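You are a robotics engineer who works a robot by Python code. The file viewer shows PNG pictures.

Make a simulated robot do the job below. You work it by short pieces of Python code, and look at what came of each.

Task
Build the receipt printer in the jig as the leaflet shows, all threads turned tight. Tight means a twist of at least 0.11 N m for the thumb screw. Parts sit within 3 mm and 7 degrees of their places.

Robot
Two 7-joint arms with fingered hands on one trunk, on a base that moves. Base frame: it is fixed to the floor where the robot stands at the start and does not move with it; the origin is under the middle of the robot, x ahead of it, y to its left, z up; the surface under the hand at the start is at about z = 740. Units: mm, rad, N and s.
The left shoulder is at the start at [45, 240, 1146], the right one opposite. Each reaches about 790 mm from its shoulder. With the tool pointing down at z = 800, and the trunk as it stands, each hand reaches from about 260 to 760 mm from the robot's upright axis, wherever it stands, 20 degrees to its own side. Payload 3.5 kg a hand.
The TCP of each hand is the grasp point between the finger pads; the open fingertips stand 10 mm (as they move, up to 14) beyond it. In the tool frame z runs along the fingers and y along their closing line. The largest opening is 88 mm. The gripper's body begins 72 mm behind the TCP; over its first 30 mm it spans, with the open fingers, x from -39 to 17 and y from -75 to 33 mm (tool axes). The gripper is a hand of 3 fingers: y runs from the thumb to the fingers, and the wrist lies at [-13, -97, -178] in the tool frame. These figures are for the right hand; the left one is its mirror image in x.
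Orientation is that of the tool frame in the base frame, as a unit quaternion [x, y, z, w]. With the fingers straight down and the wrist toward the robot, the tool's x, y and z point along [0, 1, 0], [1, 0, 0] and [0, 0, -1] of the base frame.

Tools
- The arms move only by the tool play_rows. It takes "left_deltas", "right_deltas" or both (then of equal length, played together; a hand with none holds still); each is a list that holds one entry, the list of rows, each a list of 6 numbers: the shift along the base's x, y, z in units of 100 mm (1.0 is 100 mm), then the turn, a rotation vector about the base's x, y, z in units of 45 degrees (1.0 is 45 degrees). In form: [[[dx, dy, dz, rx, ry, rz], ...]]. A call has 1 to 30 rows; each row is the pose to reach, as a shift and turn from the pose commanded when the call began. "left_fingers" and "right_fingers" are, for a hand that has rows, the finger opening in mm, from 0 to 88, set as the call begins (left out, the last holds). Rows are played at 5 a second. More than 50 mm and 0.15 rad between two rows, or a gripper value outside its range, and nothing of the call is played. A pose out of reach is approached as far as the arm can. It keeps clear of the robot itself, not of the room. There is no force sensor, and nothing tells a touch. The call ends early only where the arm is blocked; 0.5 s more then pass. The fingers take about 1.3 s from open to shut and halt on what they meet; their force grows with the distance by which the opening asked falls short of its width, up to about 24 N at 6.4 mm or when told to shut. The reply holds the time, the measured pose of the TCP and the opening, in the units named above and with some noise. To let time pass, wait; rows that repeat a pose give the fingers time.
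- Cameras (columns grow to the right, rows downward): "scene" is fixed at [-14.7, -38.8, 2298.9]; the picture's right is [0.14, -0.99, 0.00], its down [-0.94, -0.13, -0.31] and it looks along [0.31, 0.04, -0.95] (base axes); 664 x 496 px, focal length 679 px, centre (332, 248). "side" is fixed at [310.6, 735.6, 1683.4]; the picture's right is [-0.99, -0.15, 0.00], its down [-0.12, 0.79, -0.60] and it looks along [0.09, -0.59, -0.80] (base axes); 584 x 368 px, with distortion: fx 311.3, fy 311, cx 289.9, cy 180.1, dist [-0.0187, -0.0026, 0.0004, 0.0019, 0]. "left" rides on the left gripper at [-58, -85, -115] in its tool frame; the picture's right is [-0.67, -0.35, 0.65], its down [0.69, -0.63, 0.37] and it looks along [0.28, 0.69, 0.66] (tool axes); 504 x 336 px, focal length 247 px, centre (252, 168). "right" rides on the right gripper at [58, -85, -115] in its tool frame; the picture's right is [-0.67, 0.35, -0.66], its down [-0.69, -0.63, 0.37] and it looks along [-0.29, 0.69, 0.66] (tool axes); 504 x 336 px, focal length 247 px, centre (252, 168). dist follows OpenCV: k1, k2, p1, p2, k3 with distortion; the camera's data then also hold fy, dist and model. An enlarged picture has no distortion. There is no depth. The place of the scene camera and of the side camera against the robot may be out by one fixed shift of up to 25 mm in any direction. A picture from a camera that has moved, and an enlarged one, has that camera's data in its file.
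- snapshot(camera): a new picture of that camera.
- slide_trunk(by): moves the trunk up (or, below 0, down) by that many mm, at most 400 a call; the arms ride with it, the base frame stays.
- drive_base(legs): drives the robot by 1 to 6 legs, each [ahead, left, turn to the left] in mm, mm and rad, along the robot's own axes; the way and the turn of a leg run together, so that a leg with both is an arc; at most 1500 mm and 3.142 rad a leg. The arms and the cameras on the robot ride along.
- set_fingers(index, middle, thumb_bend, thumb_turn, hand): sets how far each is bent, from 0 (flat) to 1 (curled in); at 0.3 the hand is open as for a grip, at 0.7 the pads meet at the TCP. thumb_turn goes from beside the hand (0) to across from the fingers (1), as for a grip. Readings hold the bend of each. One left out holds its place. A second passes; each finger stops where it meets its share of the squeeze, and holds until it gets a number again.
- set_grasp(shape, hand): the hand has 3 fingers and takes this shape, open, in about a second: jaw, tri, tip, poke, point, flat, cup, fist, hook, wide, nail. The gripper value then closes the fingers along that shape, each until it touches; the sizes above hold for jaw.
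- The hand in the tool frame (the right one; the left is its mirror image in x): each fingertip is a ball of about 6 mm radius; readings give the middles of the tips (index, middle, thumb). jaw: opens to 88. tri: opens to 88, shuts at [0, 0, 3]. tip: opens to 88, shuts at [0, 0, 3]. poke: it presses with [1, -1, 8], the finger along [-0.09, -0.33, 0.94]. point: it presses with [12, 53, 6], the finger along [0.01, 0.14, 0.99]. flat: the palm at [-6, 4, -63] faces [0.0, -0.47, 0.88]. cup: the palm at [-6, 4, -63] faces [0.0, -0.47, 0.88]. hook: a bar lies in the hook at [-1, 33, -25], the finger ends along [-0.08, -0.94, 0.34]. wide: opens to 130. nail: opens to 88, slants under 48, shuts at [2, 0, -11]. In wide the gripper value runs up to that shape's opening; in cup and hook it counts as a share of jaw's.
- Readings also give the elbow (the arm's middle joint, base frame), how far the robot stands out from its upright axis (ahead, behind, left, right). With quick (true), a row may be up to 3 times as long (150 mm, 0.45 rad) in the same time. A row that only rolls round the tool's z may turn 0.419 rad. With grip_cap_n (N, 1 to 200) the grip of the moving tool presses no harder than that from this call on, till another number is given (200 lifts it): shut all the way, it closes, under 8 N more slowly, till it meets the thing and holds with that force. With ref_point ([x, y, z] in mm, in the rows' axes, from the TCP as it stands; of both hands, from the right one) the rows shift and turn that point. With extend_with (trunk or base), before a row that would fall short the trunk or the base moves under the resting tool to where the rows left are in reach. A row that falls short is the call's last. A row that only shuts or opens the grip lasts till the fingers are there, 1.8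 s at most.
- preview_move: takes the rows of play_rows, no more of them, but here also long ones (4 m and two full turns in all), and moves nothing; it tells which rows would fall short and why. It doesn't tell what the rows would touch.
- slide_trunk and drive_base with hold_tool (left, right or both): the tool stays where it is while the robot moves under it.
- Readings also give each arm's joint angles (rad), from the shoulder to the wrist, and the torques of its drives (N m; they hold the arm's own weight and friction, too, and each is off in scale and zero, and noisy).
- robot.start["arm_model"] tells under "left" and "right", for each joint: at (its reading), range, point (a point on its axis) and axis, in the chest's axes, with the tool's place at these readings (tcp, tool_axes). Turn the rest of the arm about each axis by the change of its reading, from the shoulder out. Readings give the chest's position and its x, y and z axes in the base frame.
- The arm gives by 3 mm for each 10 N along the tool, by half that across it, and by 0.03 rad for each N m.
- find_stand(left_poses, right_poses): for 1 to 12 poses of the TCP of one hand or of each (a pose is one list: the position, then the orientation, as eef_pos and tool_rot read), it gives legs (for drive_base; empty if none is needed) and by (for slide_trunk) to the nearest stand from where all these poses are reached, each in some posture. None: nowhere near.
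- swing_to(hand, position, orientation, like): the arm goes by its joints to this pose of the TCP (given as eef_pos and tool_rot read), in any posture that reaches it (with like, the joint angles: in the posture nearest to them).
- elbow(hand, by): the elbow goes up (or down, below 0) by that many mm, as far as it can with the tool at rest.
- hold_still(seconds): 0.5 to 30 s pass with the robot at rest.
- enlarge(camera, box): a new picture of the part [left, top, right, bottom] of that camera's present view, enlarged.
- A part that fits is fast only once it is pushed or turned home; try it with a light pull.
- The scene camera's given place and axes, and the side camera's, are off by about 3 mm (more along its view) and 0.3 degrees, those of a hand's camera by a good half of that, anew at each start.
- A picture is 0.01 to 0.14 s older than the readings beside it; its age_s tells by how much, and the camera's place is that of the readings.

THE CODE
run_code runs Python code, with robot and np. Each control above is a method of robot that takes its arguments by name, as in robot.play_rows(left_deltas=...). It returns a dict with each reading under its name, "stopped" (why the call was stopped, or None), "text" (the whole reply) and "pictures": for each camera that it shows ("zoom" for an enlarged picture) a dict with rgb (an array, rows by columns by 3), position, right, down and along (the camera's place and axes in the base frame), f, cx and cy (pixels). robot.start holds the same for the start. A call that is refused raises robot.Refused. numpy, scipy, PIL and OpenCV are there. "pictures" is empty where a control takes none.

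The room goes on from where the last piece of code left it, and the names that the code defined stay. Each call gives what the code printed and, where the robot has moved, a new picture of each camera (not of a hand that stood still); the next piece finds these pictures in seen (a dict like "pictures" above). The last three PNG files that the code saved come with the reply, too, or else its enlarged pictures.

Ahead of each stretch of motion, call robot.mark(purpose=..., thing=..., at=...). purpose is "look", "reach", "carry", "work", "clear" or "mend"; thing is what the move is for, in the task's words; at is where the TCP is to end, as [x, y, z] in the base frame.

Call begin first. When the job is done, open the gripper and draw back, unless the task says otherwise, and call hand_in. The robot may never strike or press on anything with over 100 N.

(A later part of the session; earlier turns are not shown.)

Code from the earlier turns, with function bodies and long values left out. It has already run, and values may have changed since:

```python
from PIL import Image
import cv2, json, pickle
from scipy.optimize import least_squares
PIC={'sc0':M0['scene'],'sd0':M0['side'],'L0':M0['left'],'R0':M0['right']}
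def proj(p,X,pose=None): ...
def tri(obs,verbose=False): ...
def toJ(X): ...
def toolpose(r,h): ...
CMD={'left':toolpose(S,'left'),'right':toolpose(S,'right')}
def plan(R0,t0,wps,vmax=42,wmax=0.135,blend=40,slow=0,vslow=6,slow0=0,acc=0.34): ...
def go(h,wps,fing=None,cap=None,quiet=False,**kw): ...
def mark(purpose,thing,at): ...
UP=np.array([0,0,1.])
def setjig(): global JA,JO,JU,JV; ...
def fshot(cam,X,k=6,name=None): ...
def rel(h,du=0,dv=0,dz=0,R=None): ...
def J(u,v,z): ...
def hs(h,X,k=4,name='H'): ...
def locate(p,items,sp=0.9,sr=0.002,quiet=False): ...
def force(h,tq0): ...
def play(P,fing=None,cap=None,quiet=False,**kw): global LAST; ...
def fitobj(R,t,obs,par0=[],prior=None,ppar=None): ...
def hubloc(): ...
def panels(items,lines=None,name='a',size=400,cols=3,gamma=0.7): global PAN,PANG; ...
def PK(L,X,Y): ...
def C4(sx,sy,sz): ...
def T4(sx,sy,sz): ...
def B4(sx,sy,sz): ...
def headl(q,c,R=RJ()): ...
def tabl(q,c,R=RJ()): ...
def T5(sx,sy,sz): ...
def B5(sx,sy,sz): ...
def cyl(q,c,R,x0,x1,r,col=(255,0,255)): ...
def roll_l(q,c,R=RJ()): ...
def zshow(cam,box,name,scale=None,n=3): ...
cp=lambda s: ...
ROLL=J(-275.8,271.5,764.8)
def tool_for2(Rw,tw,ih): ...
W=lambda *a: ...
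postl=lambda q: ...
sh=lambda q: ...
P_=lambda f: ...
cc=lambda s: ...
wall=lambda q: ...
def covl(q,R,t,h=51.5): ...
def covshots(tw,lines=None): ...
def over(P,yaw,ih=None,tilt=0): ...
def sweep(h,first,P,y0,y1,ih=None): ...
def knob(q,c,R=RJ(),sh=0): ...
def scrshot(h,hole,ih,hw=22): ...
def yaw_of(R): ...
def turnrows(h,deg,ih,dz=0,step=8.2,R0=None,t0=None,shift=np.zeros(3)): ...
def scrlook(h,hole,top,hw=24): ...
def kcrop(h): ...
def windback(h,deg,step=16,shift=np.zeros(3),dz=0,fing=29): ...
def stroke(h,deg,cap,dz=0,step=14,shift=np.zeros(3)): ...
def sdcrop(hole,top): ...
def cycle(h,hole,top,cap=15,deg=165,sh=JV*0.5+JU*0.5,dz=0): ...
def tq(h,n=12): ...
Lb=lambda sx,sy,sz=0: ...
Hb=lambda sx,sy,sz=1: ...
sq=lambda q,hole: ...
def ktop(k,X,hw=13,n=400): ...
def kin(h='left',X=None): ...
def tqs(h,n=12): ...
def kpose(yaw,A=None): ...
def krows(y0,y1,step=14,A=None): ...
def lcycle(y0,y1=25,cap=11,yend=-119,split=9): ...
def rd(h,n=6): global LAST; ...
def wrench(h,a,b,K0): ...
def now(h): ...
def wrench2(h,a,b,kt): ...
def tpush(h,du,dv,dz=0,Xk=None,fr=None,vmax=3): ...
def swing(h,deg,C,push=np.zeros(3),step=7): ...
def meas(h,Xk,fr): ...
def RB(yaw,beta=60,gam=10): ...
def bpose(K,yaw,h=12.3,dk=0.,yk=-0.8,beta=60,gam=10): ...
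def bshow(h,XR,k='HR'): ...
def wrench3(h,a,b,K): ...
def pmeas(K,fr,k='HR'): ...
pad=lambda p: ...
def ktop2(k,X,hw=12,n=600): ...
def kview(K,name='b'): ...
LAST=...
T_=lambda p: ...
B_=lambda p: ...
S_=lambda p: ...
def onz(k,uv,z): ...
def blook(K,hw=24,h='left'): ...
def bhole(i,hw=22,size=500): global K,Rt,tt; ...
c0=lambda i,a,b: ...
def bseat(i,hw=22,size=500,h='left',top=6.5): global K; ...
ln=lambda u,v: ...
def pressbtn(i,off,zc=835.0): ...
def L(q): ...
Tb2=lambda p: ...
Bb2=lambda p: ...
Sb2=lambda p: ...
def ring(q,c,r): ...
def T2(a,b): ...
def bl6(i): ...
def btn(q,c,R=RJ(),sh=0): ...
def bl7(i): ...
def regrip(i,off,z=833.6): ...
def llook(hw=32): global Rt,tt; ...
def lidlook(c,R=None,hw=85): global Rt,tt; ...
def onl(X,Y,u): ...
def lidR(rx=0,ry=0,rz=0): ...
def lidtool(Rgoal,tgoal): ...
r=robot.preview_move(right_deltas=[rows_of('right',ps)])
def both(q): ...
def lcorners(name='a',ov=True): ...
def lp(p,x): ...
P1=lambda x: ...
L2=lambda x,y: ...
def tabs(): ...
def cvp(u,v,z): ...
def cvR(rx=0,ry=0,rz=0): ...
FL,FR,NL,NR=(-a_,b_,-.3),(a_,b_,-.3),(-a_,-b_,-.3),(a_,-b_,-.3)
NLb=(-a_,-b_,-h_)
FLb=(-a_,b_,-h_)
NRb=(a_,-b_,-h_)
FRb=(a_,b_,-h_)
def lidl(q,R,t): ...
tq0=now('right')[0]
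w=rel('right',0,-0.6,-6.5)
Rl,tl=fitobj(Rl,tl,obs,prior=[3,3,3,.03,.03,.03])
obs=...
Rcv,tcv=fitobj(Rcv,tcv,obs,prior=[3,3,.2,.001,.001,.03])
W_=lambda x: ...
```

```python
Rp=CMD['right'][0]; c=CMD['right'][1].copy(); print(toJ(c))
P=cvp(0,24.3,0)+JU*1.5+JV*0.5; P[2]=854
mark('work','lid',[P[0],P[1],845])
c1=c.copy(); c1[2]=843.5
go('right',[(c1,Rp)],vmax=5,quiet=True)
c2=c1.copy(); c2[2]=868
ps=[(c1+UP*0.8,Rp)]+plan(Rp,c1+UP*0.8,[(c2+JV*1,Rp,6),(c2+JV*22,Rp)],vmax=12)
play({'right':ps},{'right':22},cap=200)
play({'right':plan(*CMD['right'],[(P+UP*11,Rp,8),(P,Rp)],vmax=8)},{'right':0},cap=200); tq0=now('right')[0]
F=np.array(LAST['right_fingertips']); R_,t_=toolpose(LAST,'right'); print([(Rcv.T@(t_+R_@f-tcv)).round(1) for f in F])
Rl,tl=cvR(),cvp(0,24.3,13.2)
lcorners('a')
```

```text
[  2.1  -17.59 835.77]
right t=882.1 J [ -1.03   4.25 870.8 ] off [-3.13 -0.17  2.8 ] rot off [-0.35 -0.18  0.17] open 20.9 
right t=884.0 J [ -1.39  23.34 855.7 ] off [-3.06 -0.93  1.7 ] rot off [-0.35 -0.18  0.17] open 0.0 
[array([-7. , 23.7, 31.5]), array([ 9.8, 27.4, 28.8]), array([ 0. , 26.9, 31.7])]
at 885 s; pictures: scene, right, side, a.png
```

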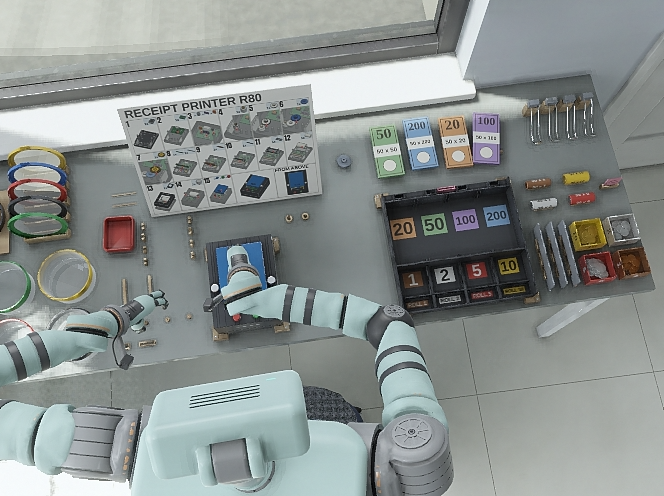

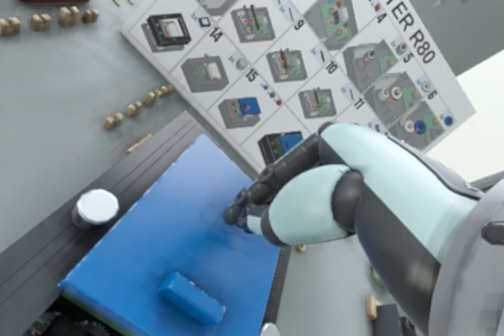

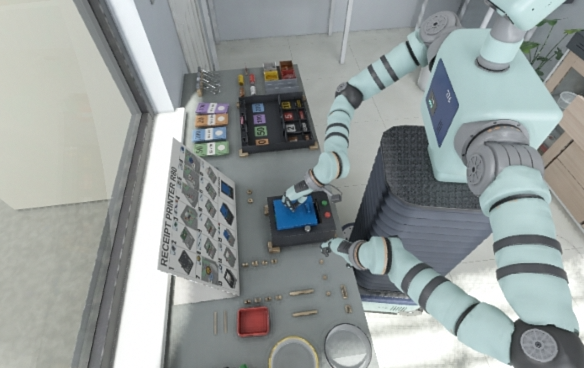

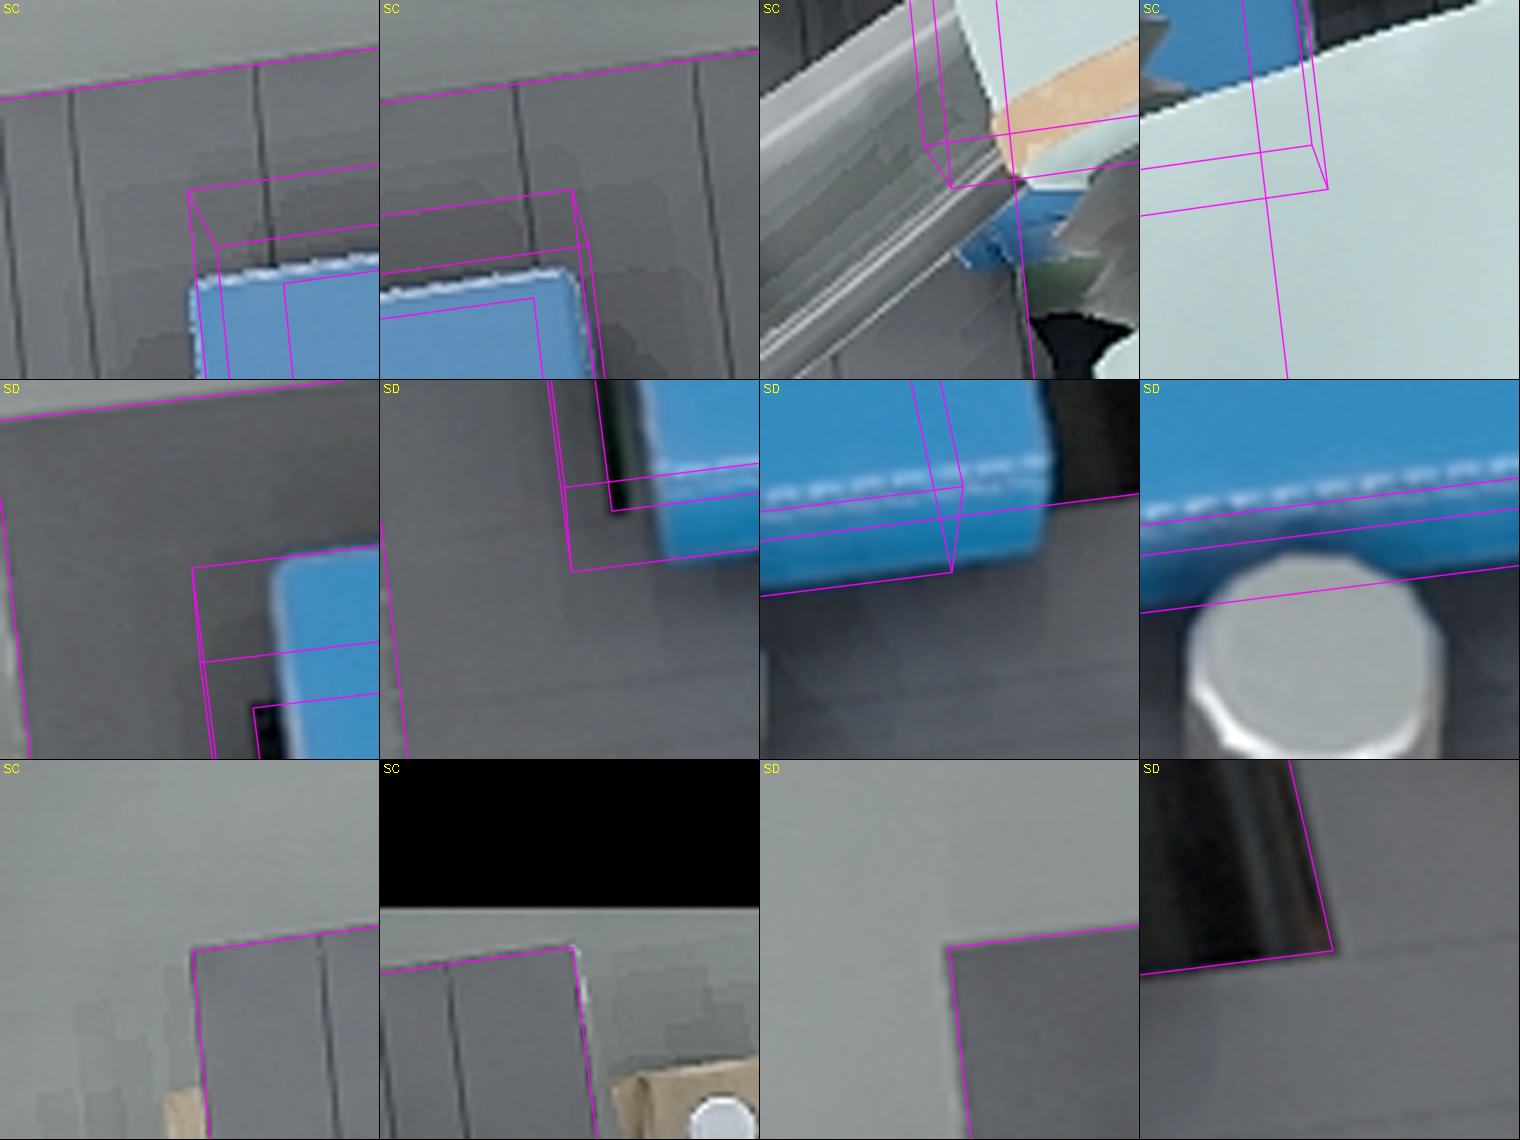

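```python
Rl,tl=cvR(),cvp(0,17.8,13.7)
lcorners('b',False)
```

```text
at 887 s; pictures: b.png
```

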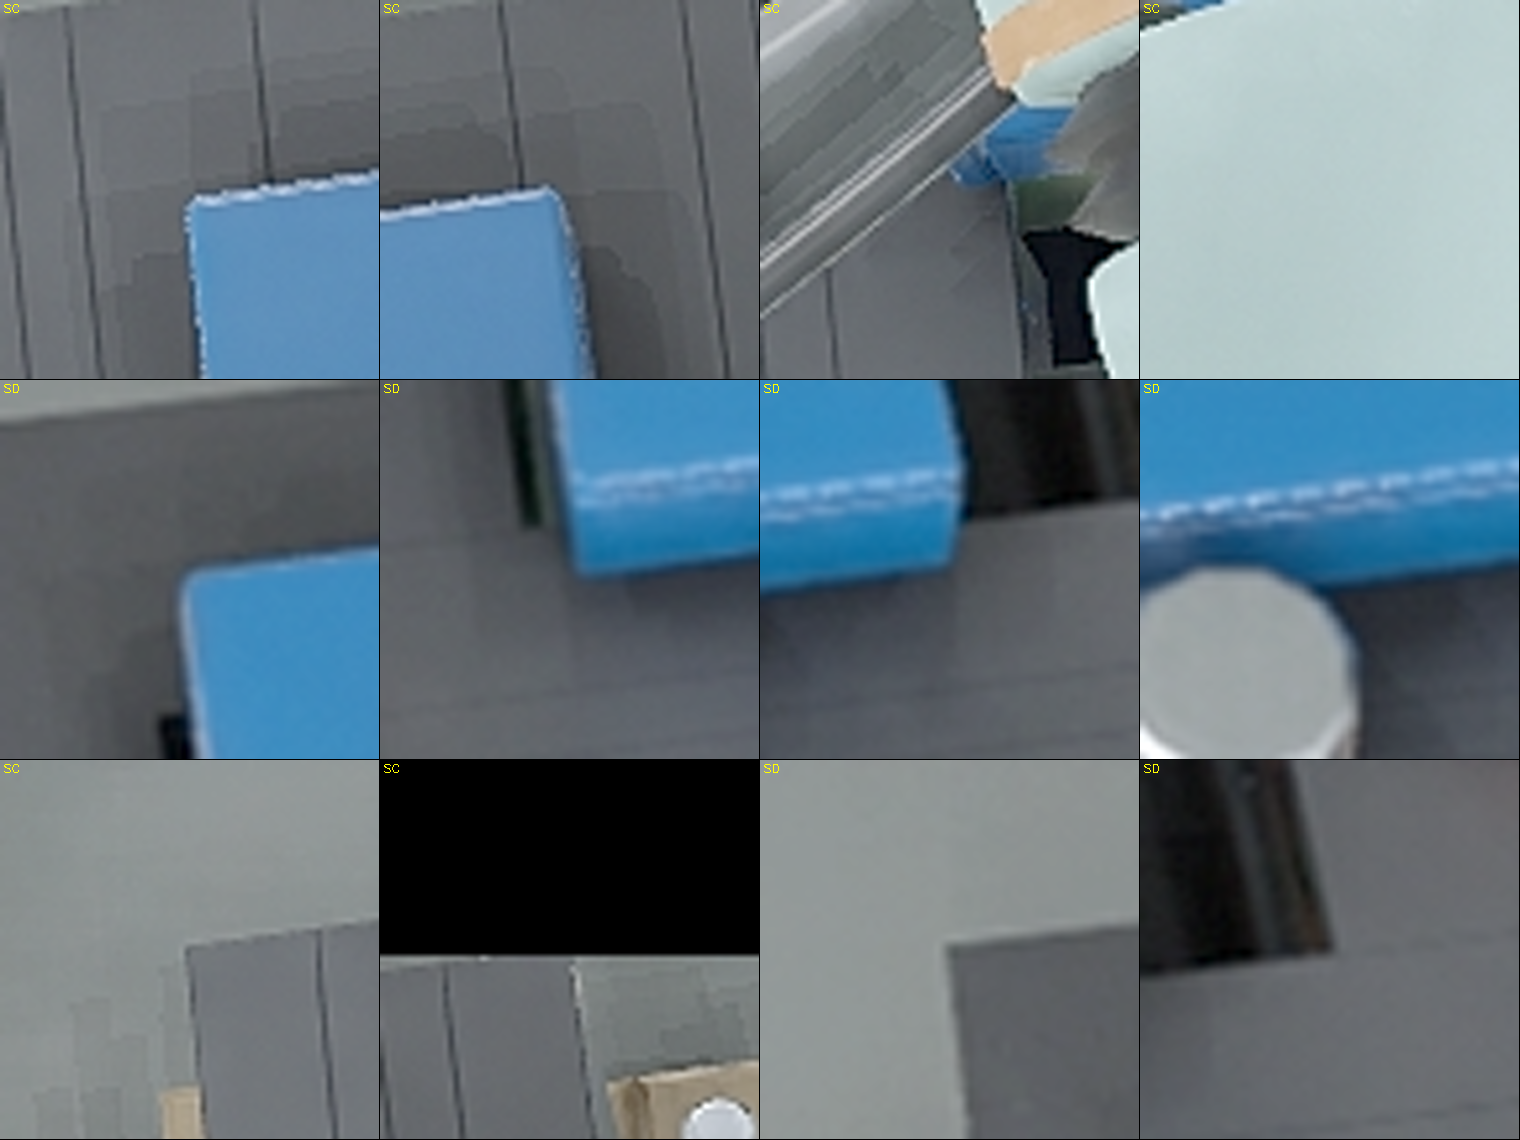

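```python
obs=[PK([FL,FR],300,180),PK([FL,FR],470,200),PK([FL,NL],192,290),PK(NLb,954,186),PK([FRb,NRb],589,320),
     PK([FR,NR],300,554),PK([FL,FR],192,680),PK([FL,FR],553,420),PK(FLb,575,579),PK(NLb,950,567),PK([NL,NR],951,420),PK([FLb,NLb],1480,567)]
Rl,tl=fitobj(Rl,tl,obs,prior=[3,3,3,.03,.03,.03]); tabs()
r=robot.snapshot(camera='right'); print(r['clock'],r['right_fingertips'],r['right_eef_pos'])
W_=lambda x: tl+Rl@np.array(x,float)
hs('left',W_(FLb),6,'HL1'); hs('left',W_(NLb),6,'HL2'); hs('right',W_(NLb),5,'HR1'); hs('right',W_(FLb),5,'HR2')
panels([('HL1',W_(FLb),20),('HL2',W_(NLb),20),('HR1',W_(NLb),20),('HR2',W_(FLb),20)],size=700,cols=2,name='b',gamma=0.5)
r=robot.snapshot(camera='right'); print(r['clock'],r['right_fingertips'],r['right_eef_pos'])
```

```text
res/sigma [ 0.4  1.1  1.  -0.2  0.6 -0.2 -0.6 -0.8 -0.7 -0.7  0.2  0.6 -0.2  0.5  0.1] par []
J [ -0.    17.54 836.69] rot [-0.4  -0.51  0.33]
LN [-46.08 -31.29  -4.76] LF [-46.6   75.7   -5.58] RN [ 46.52 -30.84  -3.97] RF [46.   76.16 -4.79] centre [-0.18 18.08 14.06] rot [-0.44 -0.49  0.28]
Traceback (most recent call last):
  File "code516", line 4, in <module>
    r=robot.snapshot(camera='right'); print(r['clock'],r['right_fingertips'],r['right_eef_pos'])
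                                            ~^^^^^^^^^
KeyError: 'clock'
at 889 s; pictures: none, as the robot has not moved
```

```python
W_=lambda x: tl+Rl@np.array(x,float)
hs('left',W_(FLb),6,'HL1'); hs('left',W_(NLb),6,'HL2'); hs('right',W_(NLb),5,'HR1'); hs('right',W_(FLb),5,'HR2')
panels([('HL1',W_(FLb),20),('HL2',W_(NLb),20),('HR1',W_(NLb),20),('HR2',W_(FLb),20)],size=700,cols=2,name='b',gamma=0.5)
```

```text
at 891 s; pictures: b.png
```

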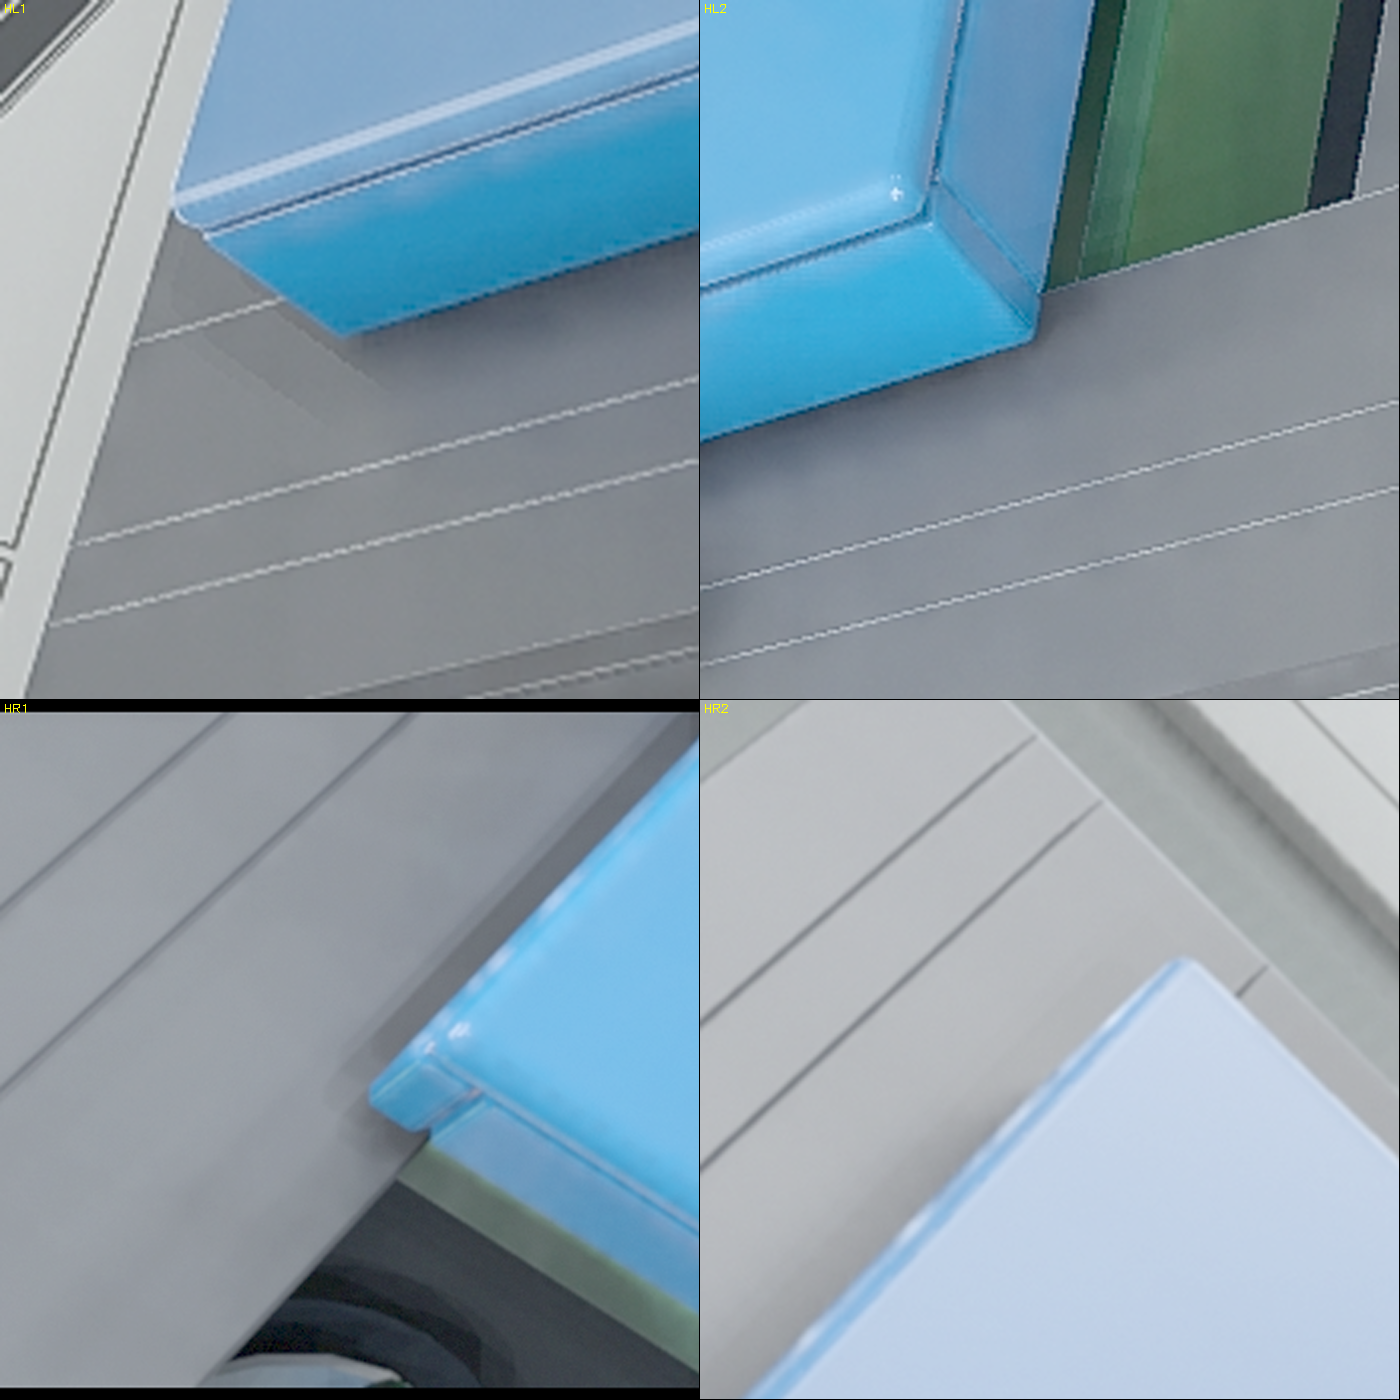

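```python
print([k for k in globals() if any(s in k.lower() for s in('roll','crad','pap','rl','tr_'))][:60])
print(list(PIC.keys())[-60:])
p1=fshot('side',tl,6); r=robot.hold_still(seconds=1.0); LAST=r; print(r['text'][:900]); p2=fshot('side',tl,6)
d=np.abs(p1['rgb'].astype(float)-p2['rgb'].astype(float)).mean(2)
Image.fromarray(np.hstack([p2['rgb'],np.repeat(np.clip(cv2.GaussianBlur(d,(0,0),1.2)*12,0,255).astype(np.uint8)[:,:,None],3,2)])).save('d.png')
```

```text
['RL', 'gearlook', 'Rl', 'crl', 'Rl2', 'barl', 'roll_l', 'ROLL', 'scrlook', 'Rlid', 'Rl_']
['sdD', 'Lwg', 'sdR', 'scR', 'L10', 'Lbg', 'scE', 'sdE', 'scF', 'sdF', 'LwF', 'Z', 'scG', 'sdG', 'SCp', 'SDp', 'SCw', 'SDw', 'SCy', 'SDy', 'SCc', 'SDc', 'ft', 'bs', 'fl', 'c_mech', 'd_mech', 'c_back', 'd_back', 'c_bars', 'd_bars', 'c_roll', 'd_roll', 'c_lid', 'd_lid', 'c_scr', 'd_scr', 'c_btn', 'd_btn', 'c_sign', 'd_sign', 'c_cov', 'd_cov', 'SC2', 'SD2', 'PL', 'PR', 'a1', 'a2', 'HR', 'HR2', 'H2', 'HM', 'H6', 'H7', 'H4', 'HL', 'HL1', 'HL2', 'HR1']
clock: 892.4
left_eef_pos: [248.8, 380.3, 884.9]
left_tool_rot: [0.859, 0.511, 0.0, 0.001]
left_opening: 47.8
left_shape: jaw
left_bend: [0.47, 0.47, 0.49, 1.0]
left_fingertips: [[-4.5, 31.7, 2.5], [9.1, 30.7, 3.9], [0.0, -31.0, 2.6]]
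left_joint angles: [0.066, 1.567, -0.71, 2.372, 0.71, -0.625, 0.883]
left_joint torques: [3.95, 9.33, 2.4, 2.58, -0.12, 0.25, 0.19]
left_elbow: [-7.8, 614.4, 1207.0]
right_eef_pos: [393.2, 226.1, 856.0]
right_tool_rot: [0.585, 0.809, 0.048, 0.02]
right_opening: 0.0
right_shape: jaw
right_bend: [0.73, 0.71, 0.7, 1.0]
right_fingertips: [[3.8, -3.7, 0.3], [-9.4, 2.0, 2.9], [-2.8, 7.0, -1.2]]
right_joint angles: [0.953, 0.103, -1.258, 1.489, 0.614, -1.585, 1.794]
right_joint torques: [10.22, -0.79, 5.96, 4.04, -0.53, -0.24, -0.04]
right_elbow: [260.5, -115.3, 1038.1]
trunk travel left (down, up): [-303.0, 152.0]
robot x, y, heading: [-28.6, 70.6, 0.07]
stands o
at 893 s; pictures: scene, side, d.png
```

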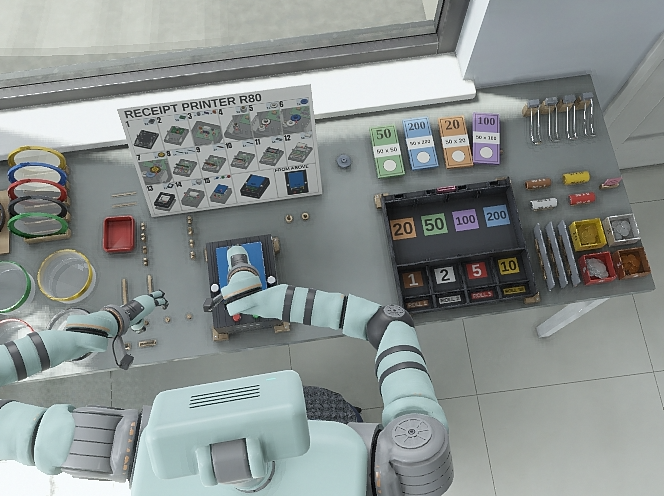

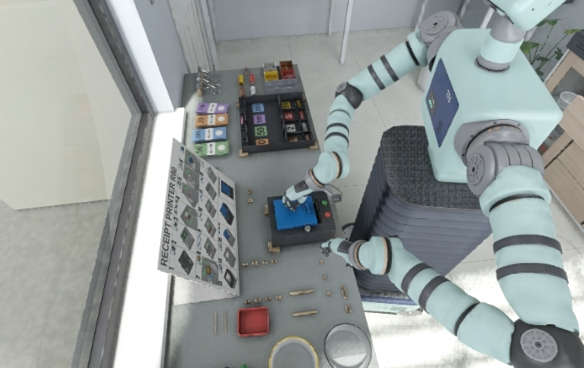

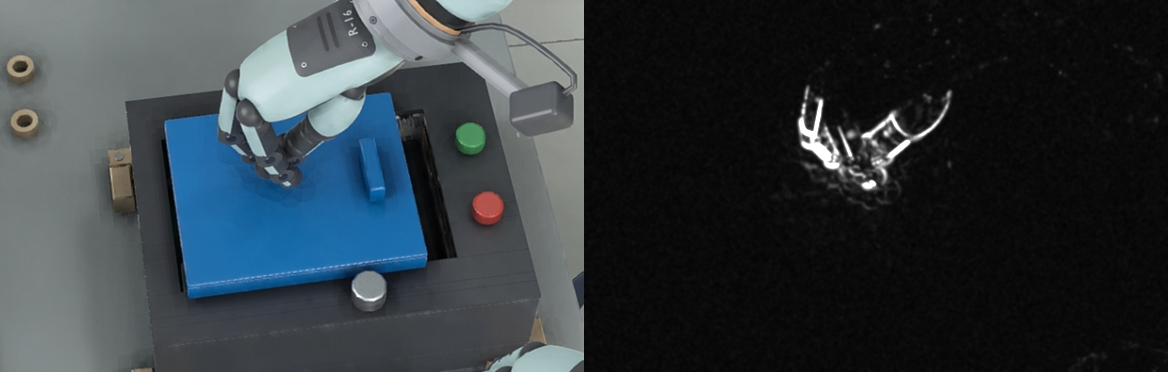

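```python
print(ROLL, toJ(ROLL) if np.shape(ROLL)==(3,) else '')
ks=list(globals().keys()); print(ks[-260:])
sc=dict(robot.snapshot(camera='scene')['pictures']['scene']); sc['cam']='scene'; sd=dict(robot.snapshot(camera='side')['pictures']['side']); sd['cam']='side'
print(toJ(tri([(sc,np.array([241.2,265])),(sd,np.array([287,215.5]))],True)))
```

```text
[552.48 560.29 764.8 ] [-275.8  271.5  764.8]
['tabl', 'g', 'T5', 'B5', 'roll_l', 'zshow', 'cp', 'tr', 'Rr_', 'ROLL', 'tool_for2', 'CR', 'tl', 'w2', 'PL_', 'PR_', 'n0', 'W', 'K', 'Rc_', 'tc_', 'postl', 'Xs', 'Xr', 'sh', 'cs', 'Xc', 'P_', 'Rcov', 'tcov', 'gp', 'tgl', 'cc', 'Rz_', 'wait', 'rs', 'Xb', 'covl', 'IHC', 'g2', 'h1', 'CB', 'pB', 'pC', 'kw', 'covshots', 'SCR', 'oa', 'ob', 'out', 'sgn', 'y0', 'w1', 'knob', 'IHS', 'HOLE', 'over', 'sweep', 'y1', 'first', 'pH', 'hl', 'oh', 'Rk', 'tk', 'scrshot', 'tq0', 'yaw_of', 'turnrows', 'KA', 'scrlook', 'kcrop', 'wrench', 'stroke', 'windback', 'sdcrop', 'cycle', 'a_prev', 's0', 'T0', 'T2', 'Jf', 'XL', 'Lb', 'Hb', 'Rlid', 'tlid', 'Hm', 'HND', 'wl_', 'PLL', 'PRR', 'XH', 'hc', 'C1', 'Rk0', 'tk0', 'sq', 'wp', 'tk2', 'ih', 'rows', 'KA0', 'shL', 'ktop', 'KT', 'ka', 'kin', 'k0', 'tqs', 'k1', 'k2', 'AX', 'kaL', 'kpose', 'krows', 'k3', 'lcycle', 'rd', 'hold', 'K0', 'Jw', 'free', 'k4', 'now', 'k5', 'k6', 'h2', 'k7', 'free2', 'fm', 'k8', 'wrench2', 'KL', 'PR', 'pr', 'N', 'tqr', 'kt', 'tpush', 'swing', 'meas', 'fr30', 'a3', 'kt3', 'KR', 'pad', 'XR', 'fR', 'kt1', 'Ck', 'kt2', 'fR2', 'a4', 'kt4', 'a5', 'kt5', 'RB', 'bpose', 'yw', 'offB', 'bshow', 'fB', 'wrench3', 'b1', 'b2', 'b3', 'b4', 'b5', 'L5', 'fB2', 'Lf', 'fL', 'hT', 'offL', 'k9', 'YW', 'Y', 'pmeas', 'PL', 'pr2', 'tql', 'BR', 'tm', 'k10', 'k11', 'k12', 'ktop2', 'kview', 'L3', 'k13', 'fL2', 'T_', 'B_', 'S_', 'oR', 'oG', 'tG', 'HB', 'btn',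 'IB', 'offA', 'blook', 'Tb', 'Sb', 'Bb', 'tb', 'IHB', 'bhole', 'bseat', 'pressbtn', 'Tb2', 'Bb2', 'Sb2', 'HR', 'ring', 'bl6', 'regrip', 'Rb2', 'tb2', 'P2', 'F', 'bl7', 'lidl', 'LP', 'llook', 'lidlook', 'a_', 'b_', 'h_', 'FL', 'FR', 'NL', 'NR', 'NLb', 'FLb', 'NRb', 'IHL', 'W_', 'onl', 'lidR', 'lidtool', 'dRc', 'dtc', 'Rl_', 'cj', 'R4', 't4', 'Rcv', 'tcv', 'lcorners', 'FRb', 'lp', 'P1', 'L2', 'tabs', 'cvp', 'cvR', 'c1', 'c2']
[409.35 229.96 813.5 ] res [ 0.2 -0.6  0.9  0.4]
[ -0.16  39.93 813.5 ]
at 895 s; pictures: none, as the robot has not moved
```

```python
import os
print(os.getcwd(),os.listdir('.')[:50])
for k in ['Rc_','tc_','tr','Rr_','CR','tcov','PL_','PR_']:
    v=globals().get(k)
    try: print(k, toJ(v) if np.shape(v)==(3,) else np.shape(v), )
    except Exception as e: print(k,type(v))
def sees(p,X):
    try:
        q=proj(p,X); H,W=p['rgb'].shape[:2]; return 0<q[0]<W and 0<q[1]<H and (X-p['position'])@p['along']>0
    except Exception as e: return False
print([(k,p.get('cam'),toJ(p['position']).round().tolist()) for k,p in PIC.items() if isinstance(p,dict) and 'rgb' in p and sees(p,J(0,40,830))][-40:])
```

```text
/workdir/runs/start0 ['now.json', 'M0_side.png', '.link', 'sd.png', '.new', 'a.png', 'bc.png', '.mark', 'c.png', 'sc.png', '.shown', 'press.png', 'd.png', 'l.png', 'z.png', 'R0a.png', 'e.png', 'vscene.png', 'ab.png', 'L0b.png', 'L0a.png', 'printed.txt', 'lf.png', 'M0_scene.png', 'pics', 'o.png', 'vside.png', 'M0_left.png', 'b.png', 'M0_right.png']
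Rc_ (3, 3)
tc_ [ -4.38  47.53 808.65]
tr [-275.82  271.5   764.1 ]
Rr_ (3, 3)
CR [-0.3  45.25  0.  ]
tcov [235.24   1.7  792.29]
PL_ <class 'list'>
PR_ <class 'list'>
[('sd4', 'side', [-513.0, 90.0, 1683.0]), ('sc4', 'scene', [136.0, -443.0, 2299.0]), ('sd5', 'side', [-513.0, 90.0, 1683.0]), ('sc5', 'scene', [136.0, -443.0, 2299.0]), ('sd6', 'side', [-513.0, 90.0, 1683.0]), ('sc6', 'scene', [136.0, -443.0, 2299.0]), ('L6b', 'left', [37.0, -19.0, 888.0]), ('sd7', 'side', [-513.0, 90.0, 1683.0]), ('sc7', 'scene', [136.0, -443.0, 2299.0]), ('sd8', 'side', [-513.0, 90.0, 1683.0]), ('sc8', 'scene', [136.0, -443.0, 2299.0]), ('sd9', 'side', [-513.0, 90.0, 1683.0]), ('sc9', 'scene', [136.0, -443.0, 2299.0]), ('H', 'right', [-52.0, -119.0, 954.0]), ('scA', 'scene', [136.0, -443.0, 2299.0]), ('sdA', 'side', [-513.0, 90.0, 1683.0]), ('SD', 'side', [-513.0, 90.0, 1683.0]), ('SC', 'scene', [136.0, -443.0, 2299.0]), ('scB', 'scene', [136.0, -443.0, 2299.0]), ('sdB', 'side', [-513.0, 90.0, 1683.0]), ('scC', 'scene', [136.0, -443.0, 2299.0]), ('sdC', 'side', [-513.0, 90.0, 1683.0]), ('scD', 'scene', [136.0, -443.0, 2299.0]), ('sdD', 'side', [-513.0, 90.0, 1683.0]), ('L10', 'left', [-48.0, -114.0, 980.0]), ('scE', 'scene', [136.0, -443.0, 2299.0]), ('sdE', 'side', [-513.0, 90.0, 1683.0]), ('scG', 'scene', [136.0, -443.0, 2299.0]), ('sdG', 'side', [-513.0, 90.0, 1683.0]), ('bs', 'side', [-513.0, 90.0, 1683.0]), ('d_mech', 'side', [-513.0, 90.0, 1683.0]), ('c_back', 'scene', [136.0, -443.0, 2299.0]), ('d_back', 'side', [-513.0, 90.0, 1683.0]), ('d_scr', 'side', [-513.0, 90.0, 1683.0]), ('d_btn', 'side', [-513.0, 90.0, 1683.0]), ('SC2', 'scene', [136.0, -443.0, 2299.0]), ('SD2', 'side', [-513.0, 90.0, 1683.0]), ('a1', 'scene', [136.0, -443.0, 2299.0]), ('a2', 'side', [-513.0, 90.0, 1683.0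]), ('HL', 'left', [-211.0, -172.0, 998.0])]
at 895 s; pictures: none, as the robot has not moved
```

```python
fs=sorted(os.listdir('pics')); print(len(fs)); 
import re
num=lambda f:int(re.match(r'(\d+)',f).group(1)) if re.match(r'(\d+)',f) else -1
fs=sorted(fs,key=num); print([f for f in fs if 2985<=num(f)<=3045])
```

```text
7070
['2985_left.json', '2985_left.png', '2985_right.json', '2985_right.png', '2985_scene.json', '2985_scene.png', '2985_side.json', '2985_side.png', '2987_left.json', '2987_left.png', '2988_zoom.json', '2988_zoom.png', '2989_left.json', '2989_left.png', '2990_zoom.json', '2990_zoom.png', '2991_zoom.json', '2991_zoom.png', '2992_zoom.json', '2992_zoom.png', '2993_left.json', '2993_left.png', '2993_right.json', '2993_right.png', '2993_scene.json', '2993_scene.png', '2993_side.json', '2993_side.png', '2998_left.json', '2998_left.png', '2999_zoom.json', '2999_zoom.png', '3000_left.json', '3000_left.png', '3001_zoom.json', '3001_zoom.png', '3002_zoom.json', '3002_zoom.png', '3003_zoom.json', '3003_zoom.png', '3004_left.json', '3004_left.png', '3004_right.json', '3004_right.png', '3004_scene.json', '3004_scene.png', '3004_side.json', '3004_side.png', '3005_right.json', '3005_right.png', '3006_zoom.json', '3006_zoom.png', '3007_zoom.json', '3007_zoom.png', '3008_zoom.json', '3008_zoom.png', '3009_right.json', '3009_right.png', '3010_zoom.json', '3010_zoom.png', '3011_left.json', '3011_left.png', '3012_zoom.json', '3012_zoom.png', '3014_left.json', '3014_left.png', '3014_right.json', '3014_right.png', '3014_scene.json', '3014_scene.png', '3014_side.json', '3014_side.png', '3016_right.json', '3016_right.png', '3017_zoom.json', '3017_zoom.png', '3018_zoom.json', '3018_zoom.png', '3019_zoom.json', '3019_zoom.png', '3020_left.json', '3020_left.png', '3020_right.json',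 '3020_right.png', '3020_scene.json', '3020_scene.png', '3020_side.json', '3020_side.png', '3023_right.json', '3023_right.png', '3024_zoom.json', '3024_zoom.png', '3025_zoom.json', '3025_zoom.png', '3026_zoom.json', '3026_zoom.png', '3027_left.json', '3027_left.png', '3027_right.json', '3027_right.png', '3027_scene.json', '3027_scene.png', '3027_side.json', '3027_side.png', '3029_right.json', '3029_right.png', '3030_zoom.json', '3030_zoom.png', '3031_zoom.json', '3031_zoom.png', '3032_zoom.json', '3032_zoom.png', '3033_left.json', '3033_left.png', '3034_zoom.json', '3034_zoom.png', '3035_left.json', '3035_left.png', '3035_right.json', '3035_right.png', '3035_scene.json', '3035_scene.png', '3035_side.json', '3035_side.png', '3036_left.json', '3036_left.png', '3037_zoom.json', '3037_zoom.png', '3038_left.json', '3038_left.png', '3039_zoom.json', '3039_zoom.png', '3041_left.json', '3041_left.png', '3041_right.json', '3041_right.png', '3041_scene.json', '3041_scene.png', '3041_side.json', '3041_side.png', '3042_right.json', '3042_right.png', '3043_zoom.json', '3043_zoom.png', '3044_zoom.json', '3044_zoom.png']
at 895 s; pictures: none, as the robot has not moved
```

```python
import json
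for n in ['3001_zoom','3002_zoom','3020_left','3043_zoom']:
    print(n,open('pics/%s.json'%n).read()[:400])
A=Image.open('pics/3020_left.png').crop((200,0,380,150)).resize((900,750),Image.BICUBIC)
B=Image.open('pics/3001_zoom.png'); B=B.resize((int(B.width*750/B.height),750),Image.BICUBIC)
im=np.hstack([np.array(A.convert('RGB')),np.array(B.convert('RGB'))[:,:900]]); Image.fromarray((255*(im/255.)**0.6).astype(np.uint8)).save('d.png')
```

```text
3001_zoom {"position": [197.1, 161.2, 951.2], "right": [-0.6236, -0.4259, -0.6555], "down": [-0.2267, 0.9011, -0.3698], "along": [0.7481, -0.0819, -0.6584], "f": 1483.4, "cx": 222.0, "cy": -628.2, "age_s": 0.127}
3002_zoom {"position": [310.6, 735.6, 1683.4], "right": [-0.9884, -0.1518, 0.0], "down": [-0.1212, 0.7896, -0.6015], "along": [0.0913, -0.5945, -0.7989], "f": 1867.0, "cx": 77.9, "cy": 8.2, "age_s": 0.118}
3020_left {"position": [145.1, 370.9, 997.7], "right": [-0.6242, -0.4235, -0.6564], "down": [-0.2251, 0.9022, -0.368], "along": [0.7481, -0.082, -0.6585], "f": 247.2, "cx": 252.0, "cy": 168.0, "age_s": 0.124}
3043_zoom {"position": [477.7, 30.8, 904.3], "right": [0.4939, -0.5484, 0.6748], "down": [-0.3856, -0.8337, -0.3953], "along": [0.7793, -0.065, -0.6231], "f": 1236.2, "cx": 324.0, "cy": -89.5, "age_s": 0.116}
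at 895 s; pictures: d.png
```

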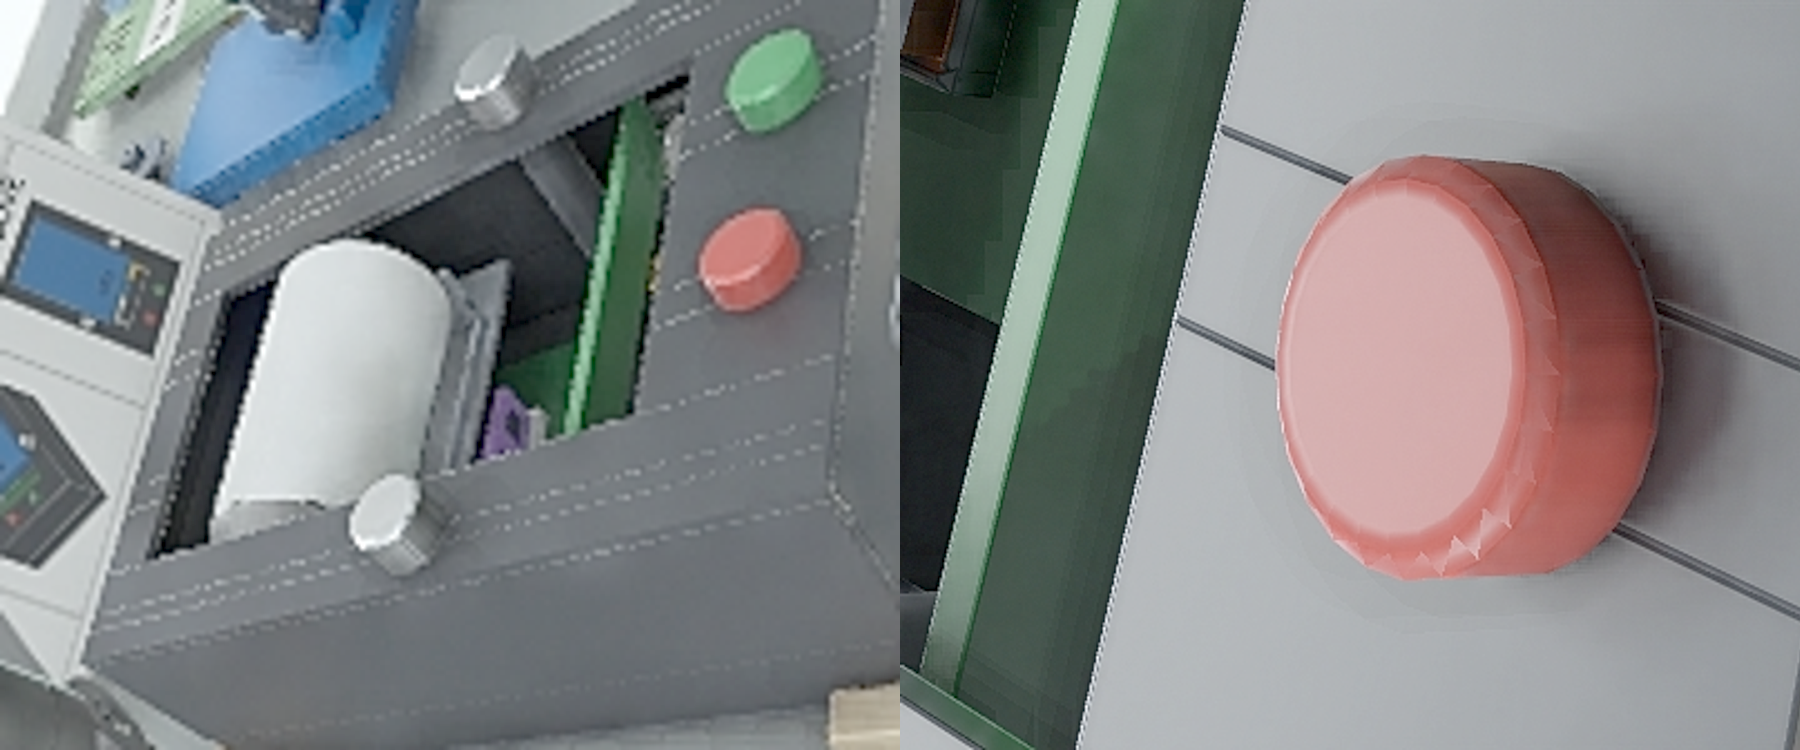

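```python
def loadpic(n,cam):
    d=json.load(open('pics/%s.json'%n)); p={k:(np.array(v) if isinstance(v,list) else v) for k,v in d.items()}; p['rgb']=np.array(Image.open('pics/%s.png'%n).convert('RGB')); p['cam']=cam; return p
pL=loadpic('3020_left','left'); PIC['oldL']=pL
U=lambda X,Y: np.array([200+(X+.5)/5,(Y+.5)/5])
locate('oldL',[(cvp(-46.6,83.1,0),U(148,560)),(cvp(46.6,83.1,0),U(224,297)),(cvp(46.6,-61.8,0),U(692,57)),(cvp(-46.6,-61.8,0),U(632,415))],sp=2,sr=0.004)
A=np.linspace(0,2*np.pi,361)
def circ(u,x): return np.array([cvp(u,x[0]+x[2]*np.cos(a),x[1]+x[2]*np.sin(a)) for a in A])
pts=[(-40,U(232,499)),(-40,U(280,497)),(-40,U(325,506)),(-40,U(214,522)),(40,U(283,268)),(40,U(315,244)),(40,U(360,239)),(40,U(410,257)),(40,U(445,290))]
def f(x): return [np.linalg.norm(proj(pL,circ(u,x))-uv,axis=1).min() for u,uv in pts]+[(x[2]-24)/2]
s=least_squares(f,[45,-20,24]); print(s.x,'top',s.x[1]+s.x[2],s.fun.round(2))
```

```text
perr [-1.52 -1.73  1.55] [ 0.02 -0.23 -0.19] res [-0.3  1.1  0.4 -1.  -0.2  0.2  0.2 -0.2]
[ 43.66 -19.12  24.72] top 5.6014667861786975 [0.49 0.63 0.74 0.3  0.26 0.2  0.23 0.02 0.52 0.36]
at 895 s; pictures: none, as the robot has not moved
```

```python
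w1=rel('right',-3,-9,-6); w2=rel('right',-3,-9,-10.6)
mark('mend','lid',rel('right',-3,-1,-9)[0])
tq0=now('right')[0]
go('right',[(w1[0],Rp,2),w2],vmax=4,slow=3,vslow=2); print(force('right',tq0),LAST['right_fingertips'])
f=force('right',tq0)[2]
if f<1.5:
    go('right',[rel('right',0,0,-1.2)],vmax=2); print(force('right',tq0))
go('right',[rel('right',0,8.5,0)],vmax=2.2); print(force('right',tq0),LAST['right_fingertips'])
Rl,tl=cvR(),cvp(0,24.3,14)
lcorners('a')
```

```text
right t=897.6 J [ -3.86  17.51 844.7 ] off [-2.53  2.23  1.3 ] rot off [-0.35 -0.18  0.17] open 0.0 
[-0.09  0.82 -0.9 ] [[4.8, -4.5, 0.8], [-9.0, -2.9, -0.3], [-1.8, 10.3, -2.8]]
right t=898.8 J [ -3.38  15.28 843.5 ] off [-2.05 -0.    1.3 ] rot off [-0.35 -0.18  0.17] open 0.0 
[ 0.16  0.08 -0.05]
right t=900.9 J [ -2.86  22.95 843.6 ] off [-1.54 -0.83  1.4 ] rot off [-0.35 -0.18  0.17] open 0.0 
[ 0.51 -0.25  0.16] [[5.1, -4.2, 1.2], [-9.0, -4.6, -0.2], [-1.2, 12.0, -4.2]]
at 902 s; pictures: scene, right, side, a.png
```

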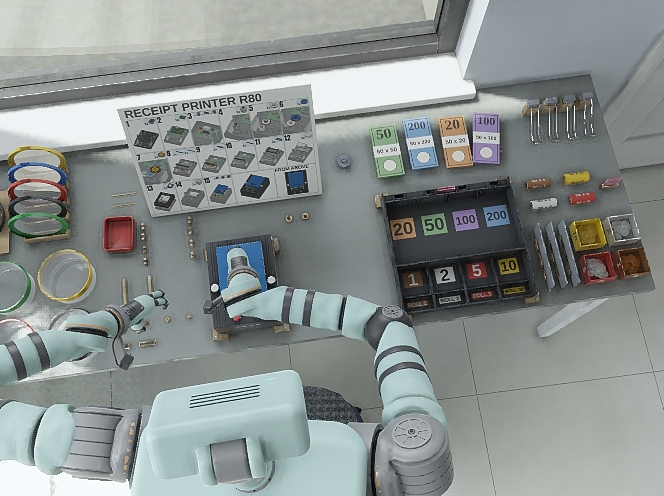

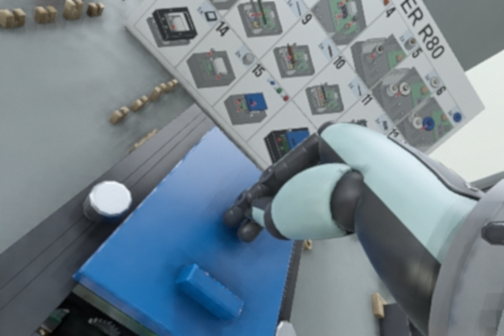

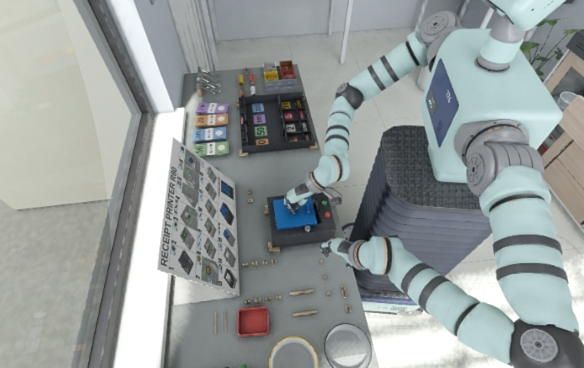

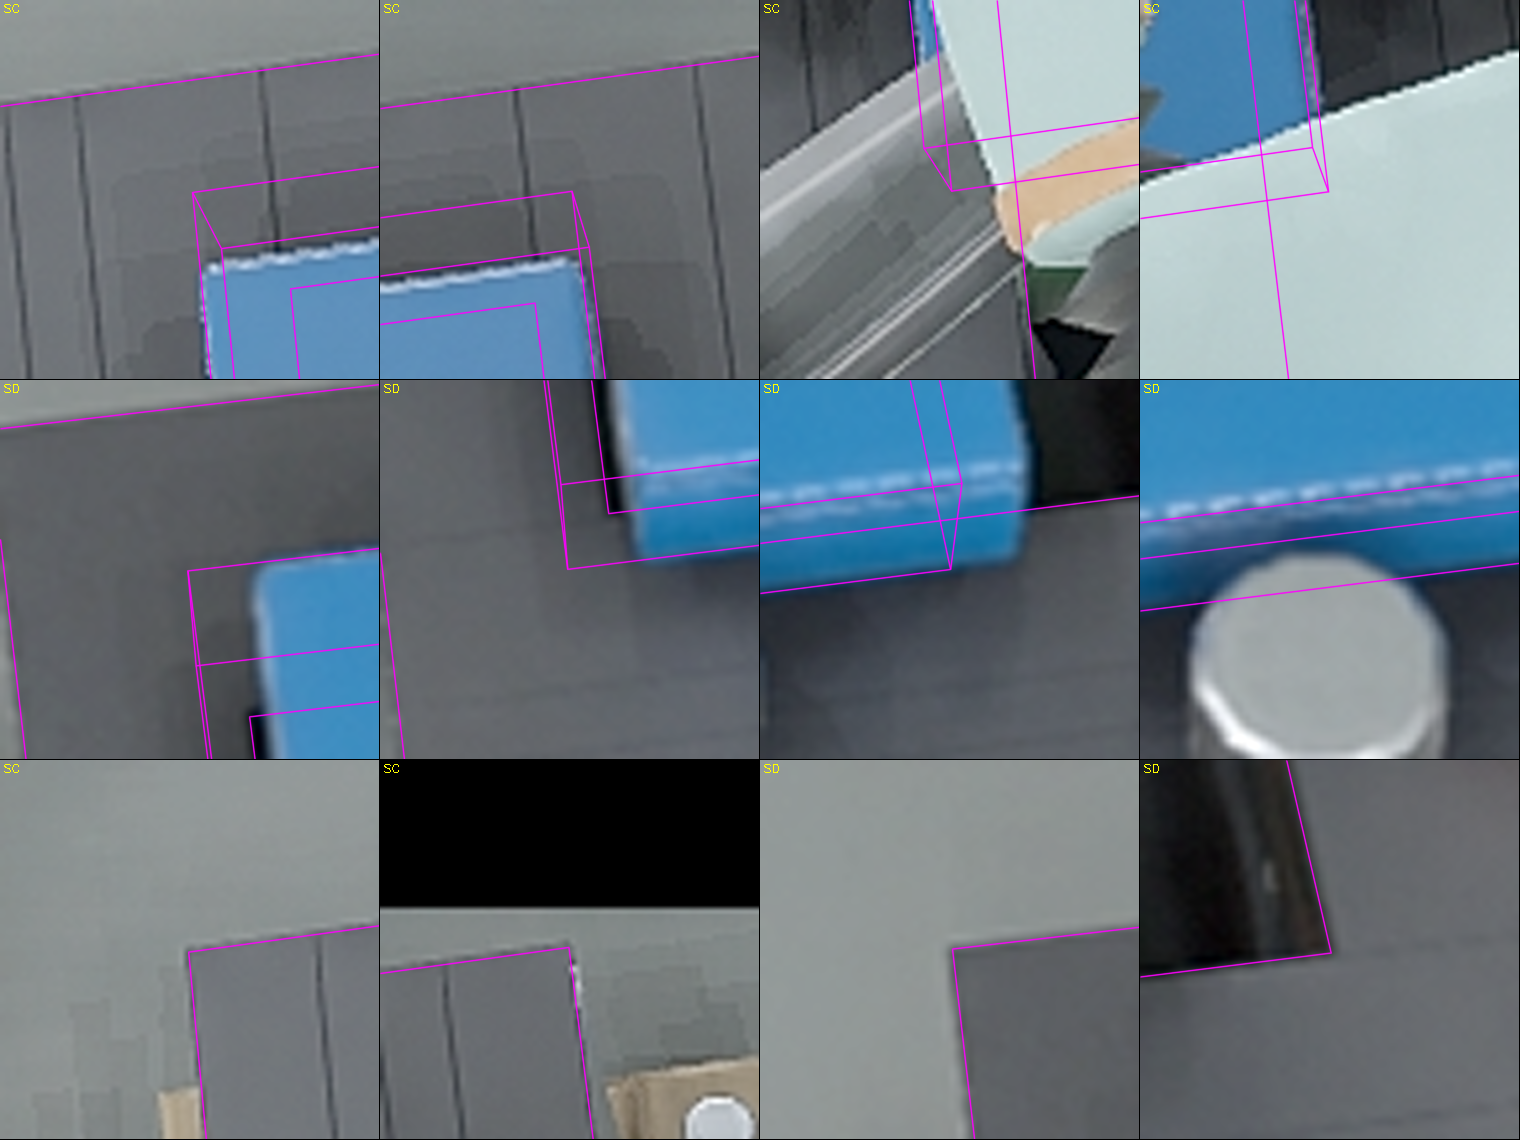

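```python
w1=rel('right',0,0,-2.3); w2=rel('right',0,6.6,-2.5)
mark('mend','lid',w2[0])
go('right',[(w1[0],Rp,0.5),w2],vmax=2); print(force('right',tq0),LAST['right_fingertips'])
lcorners('a')
```

```text
right t=904.5 J [ -2.91  30.48 844.3 ] off [-1.59  0.1   4.6 ] rot off [-0.26 -0.11  0.17] open 0.0 
[ 0.41 -1.45  4.76] [[3.9, -3.9, 0.2], [-8.9, -6.5, -1.9], [-1.8, 11.7, -4.7]]
at 905 s; pictures: scene, right, side, a.png
```

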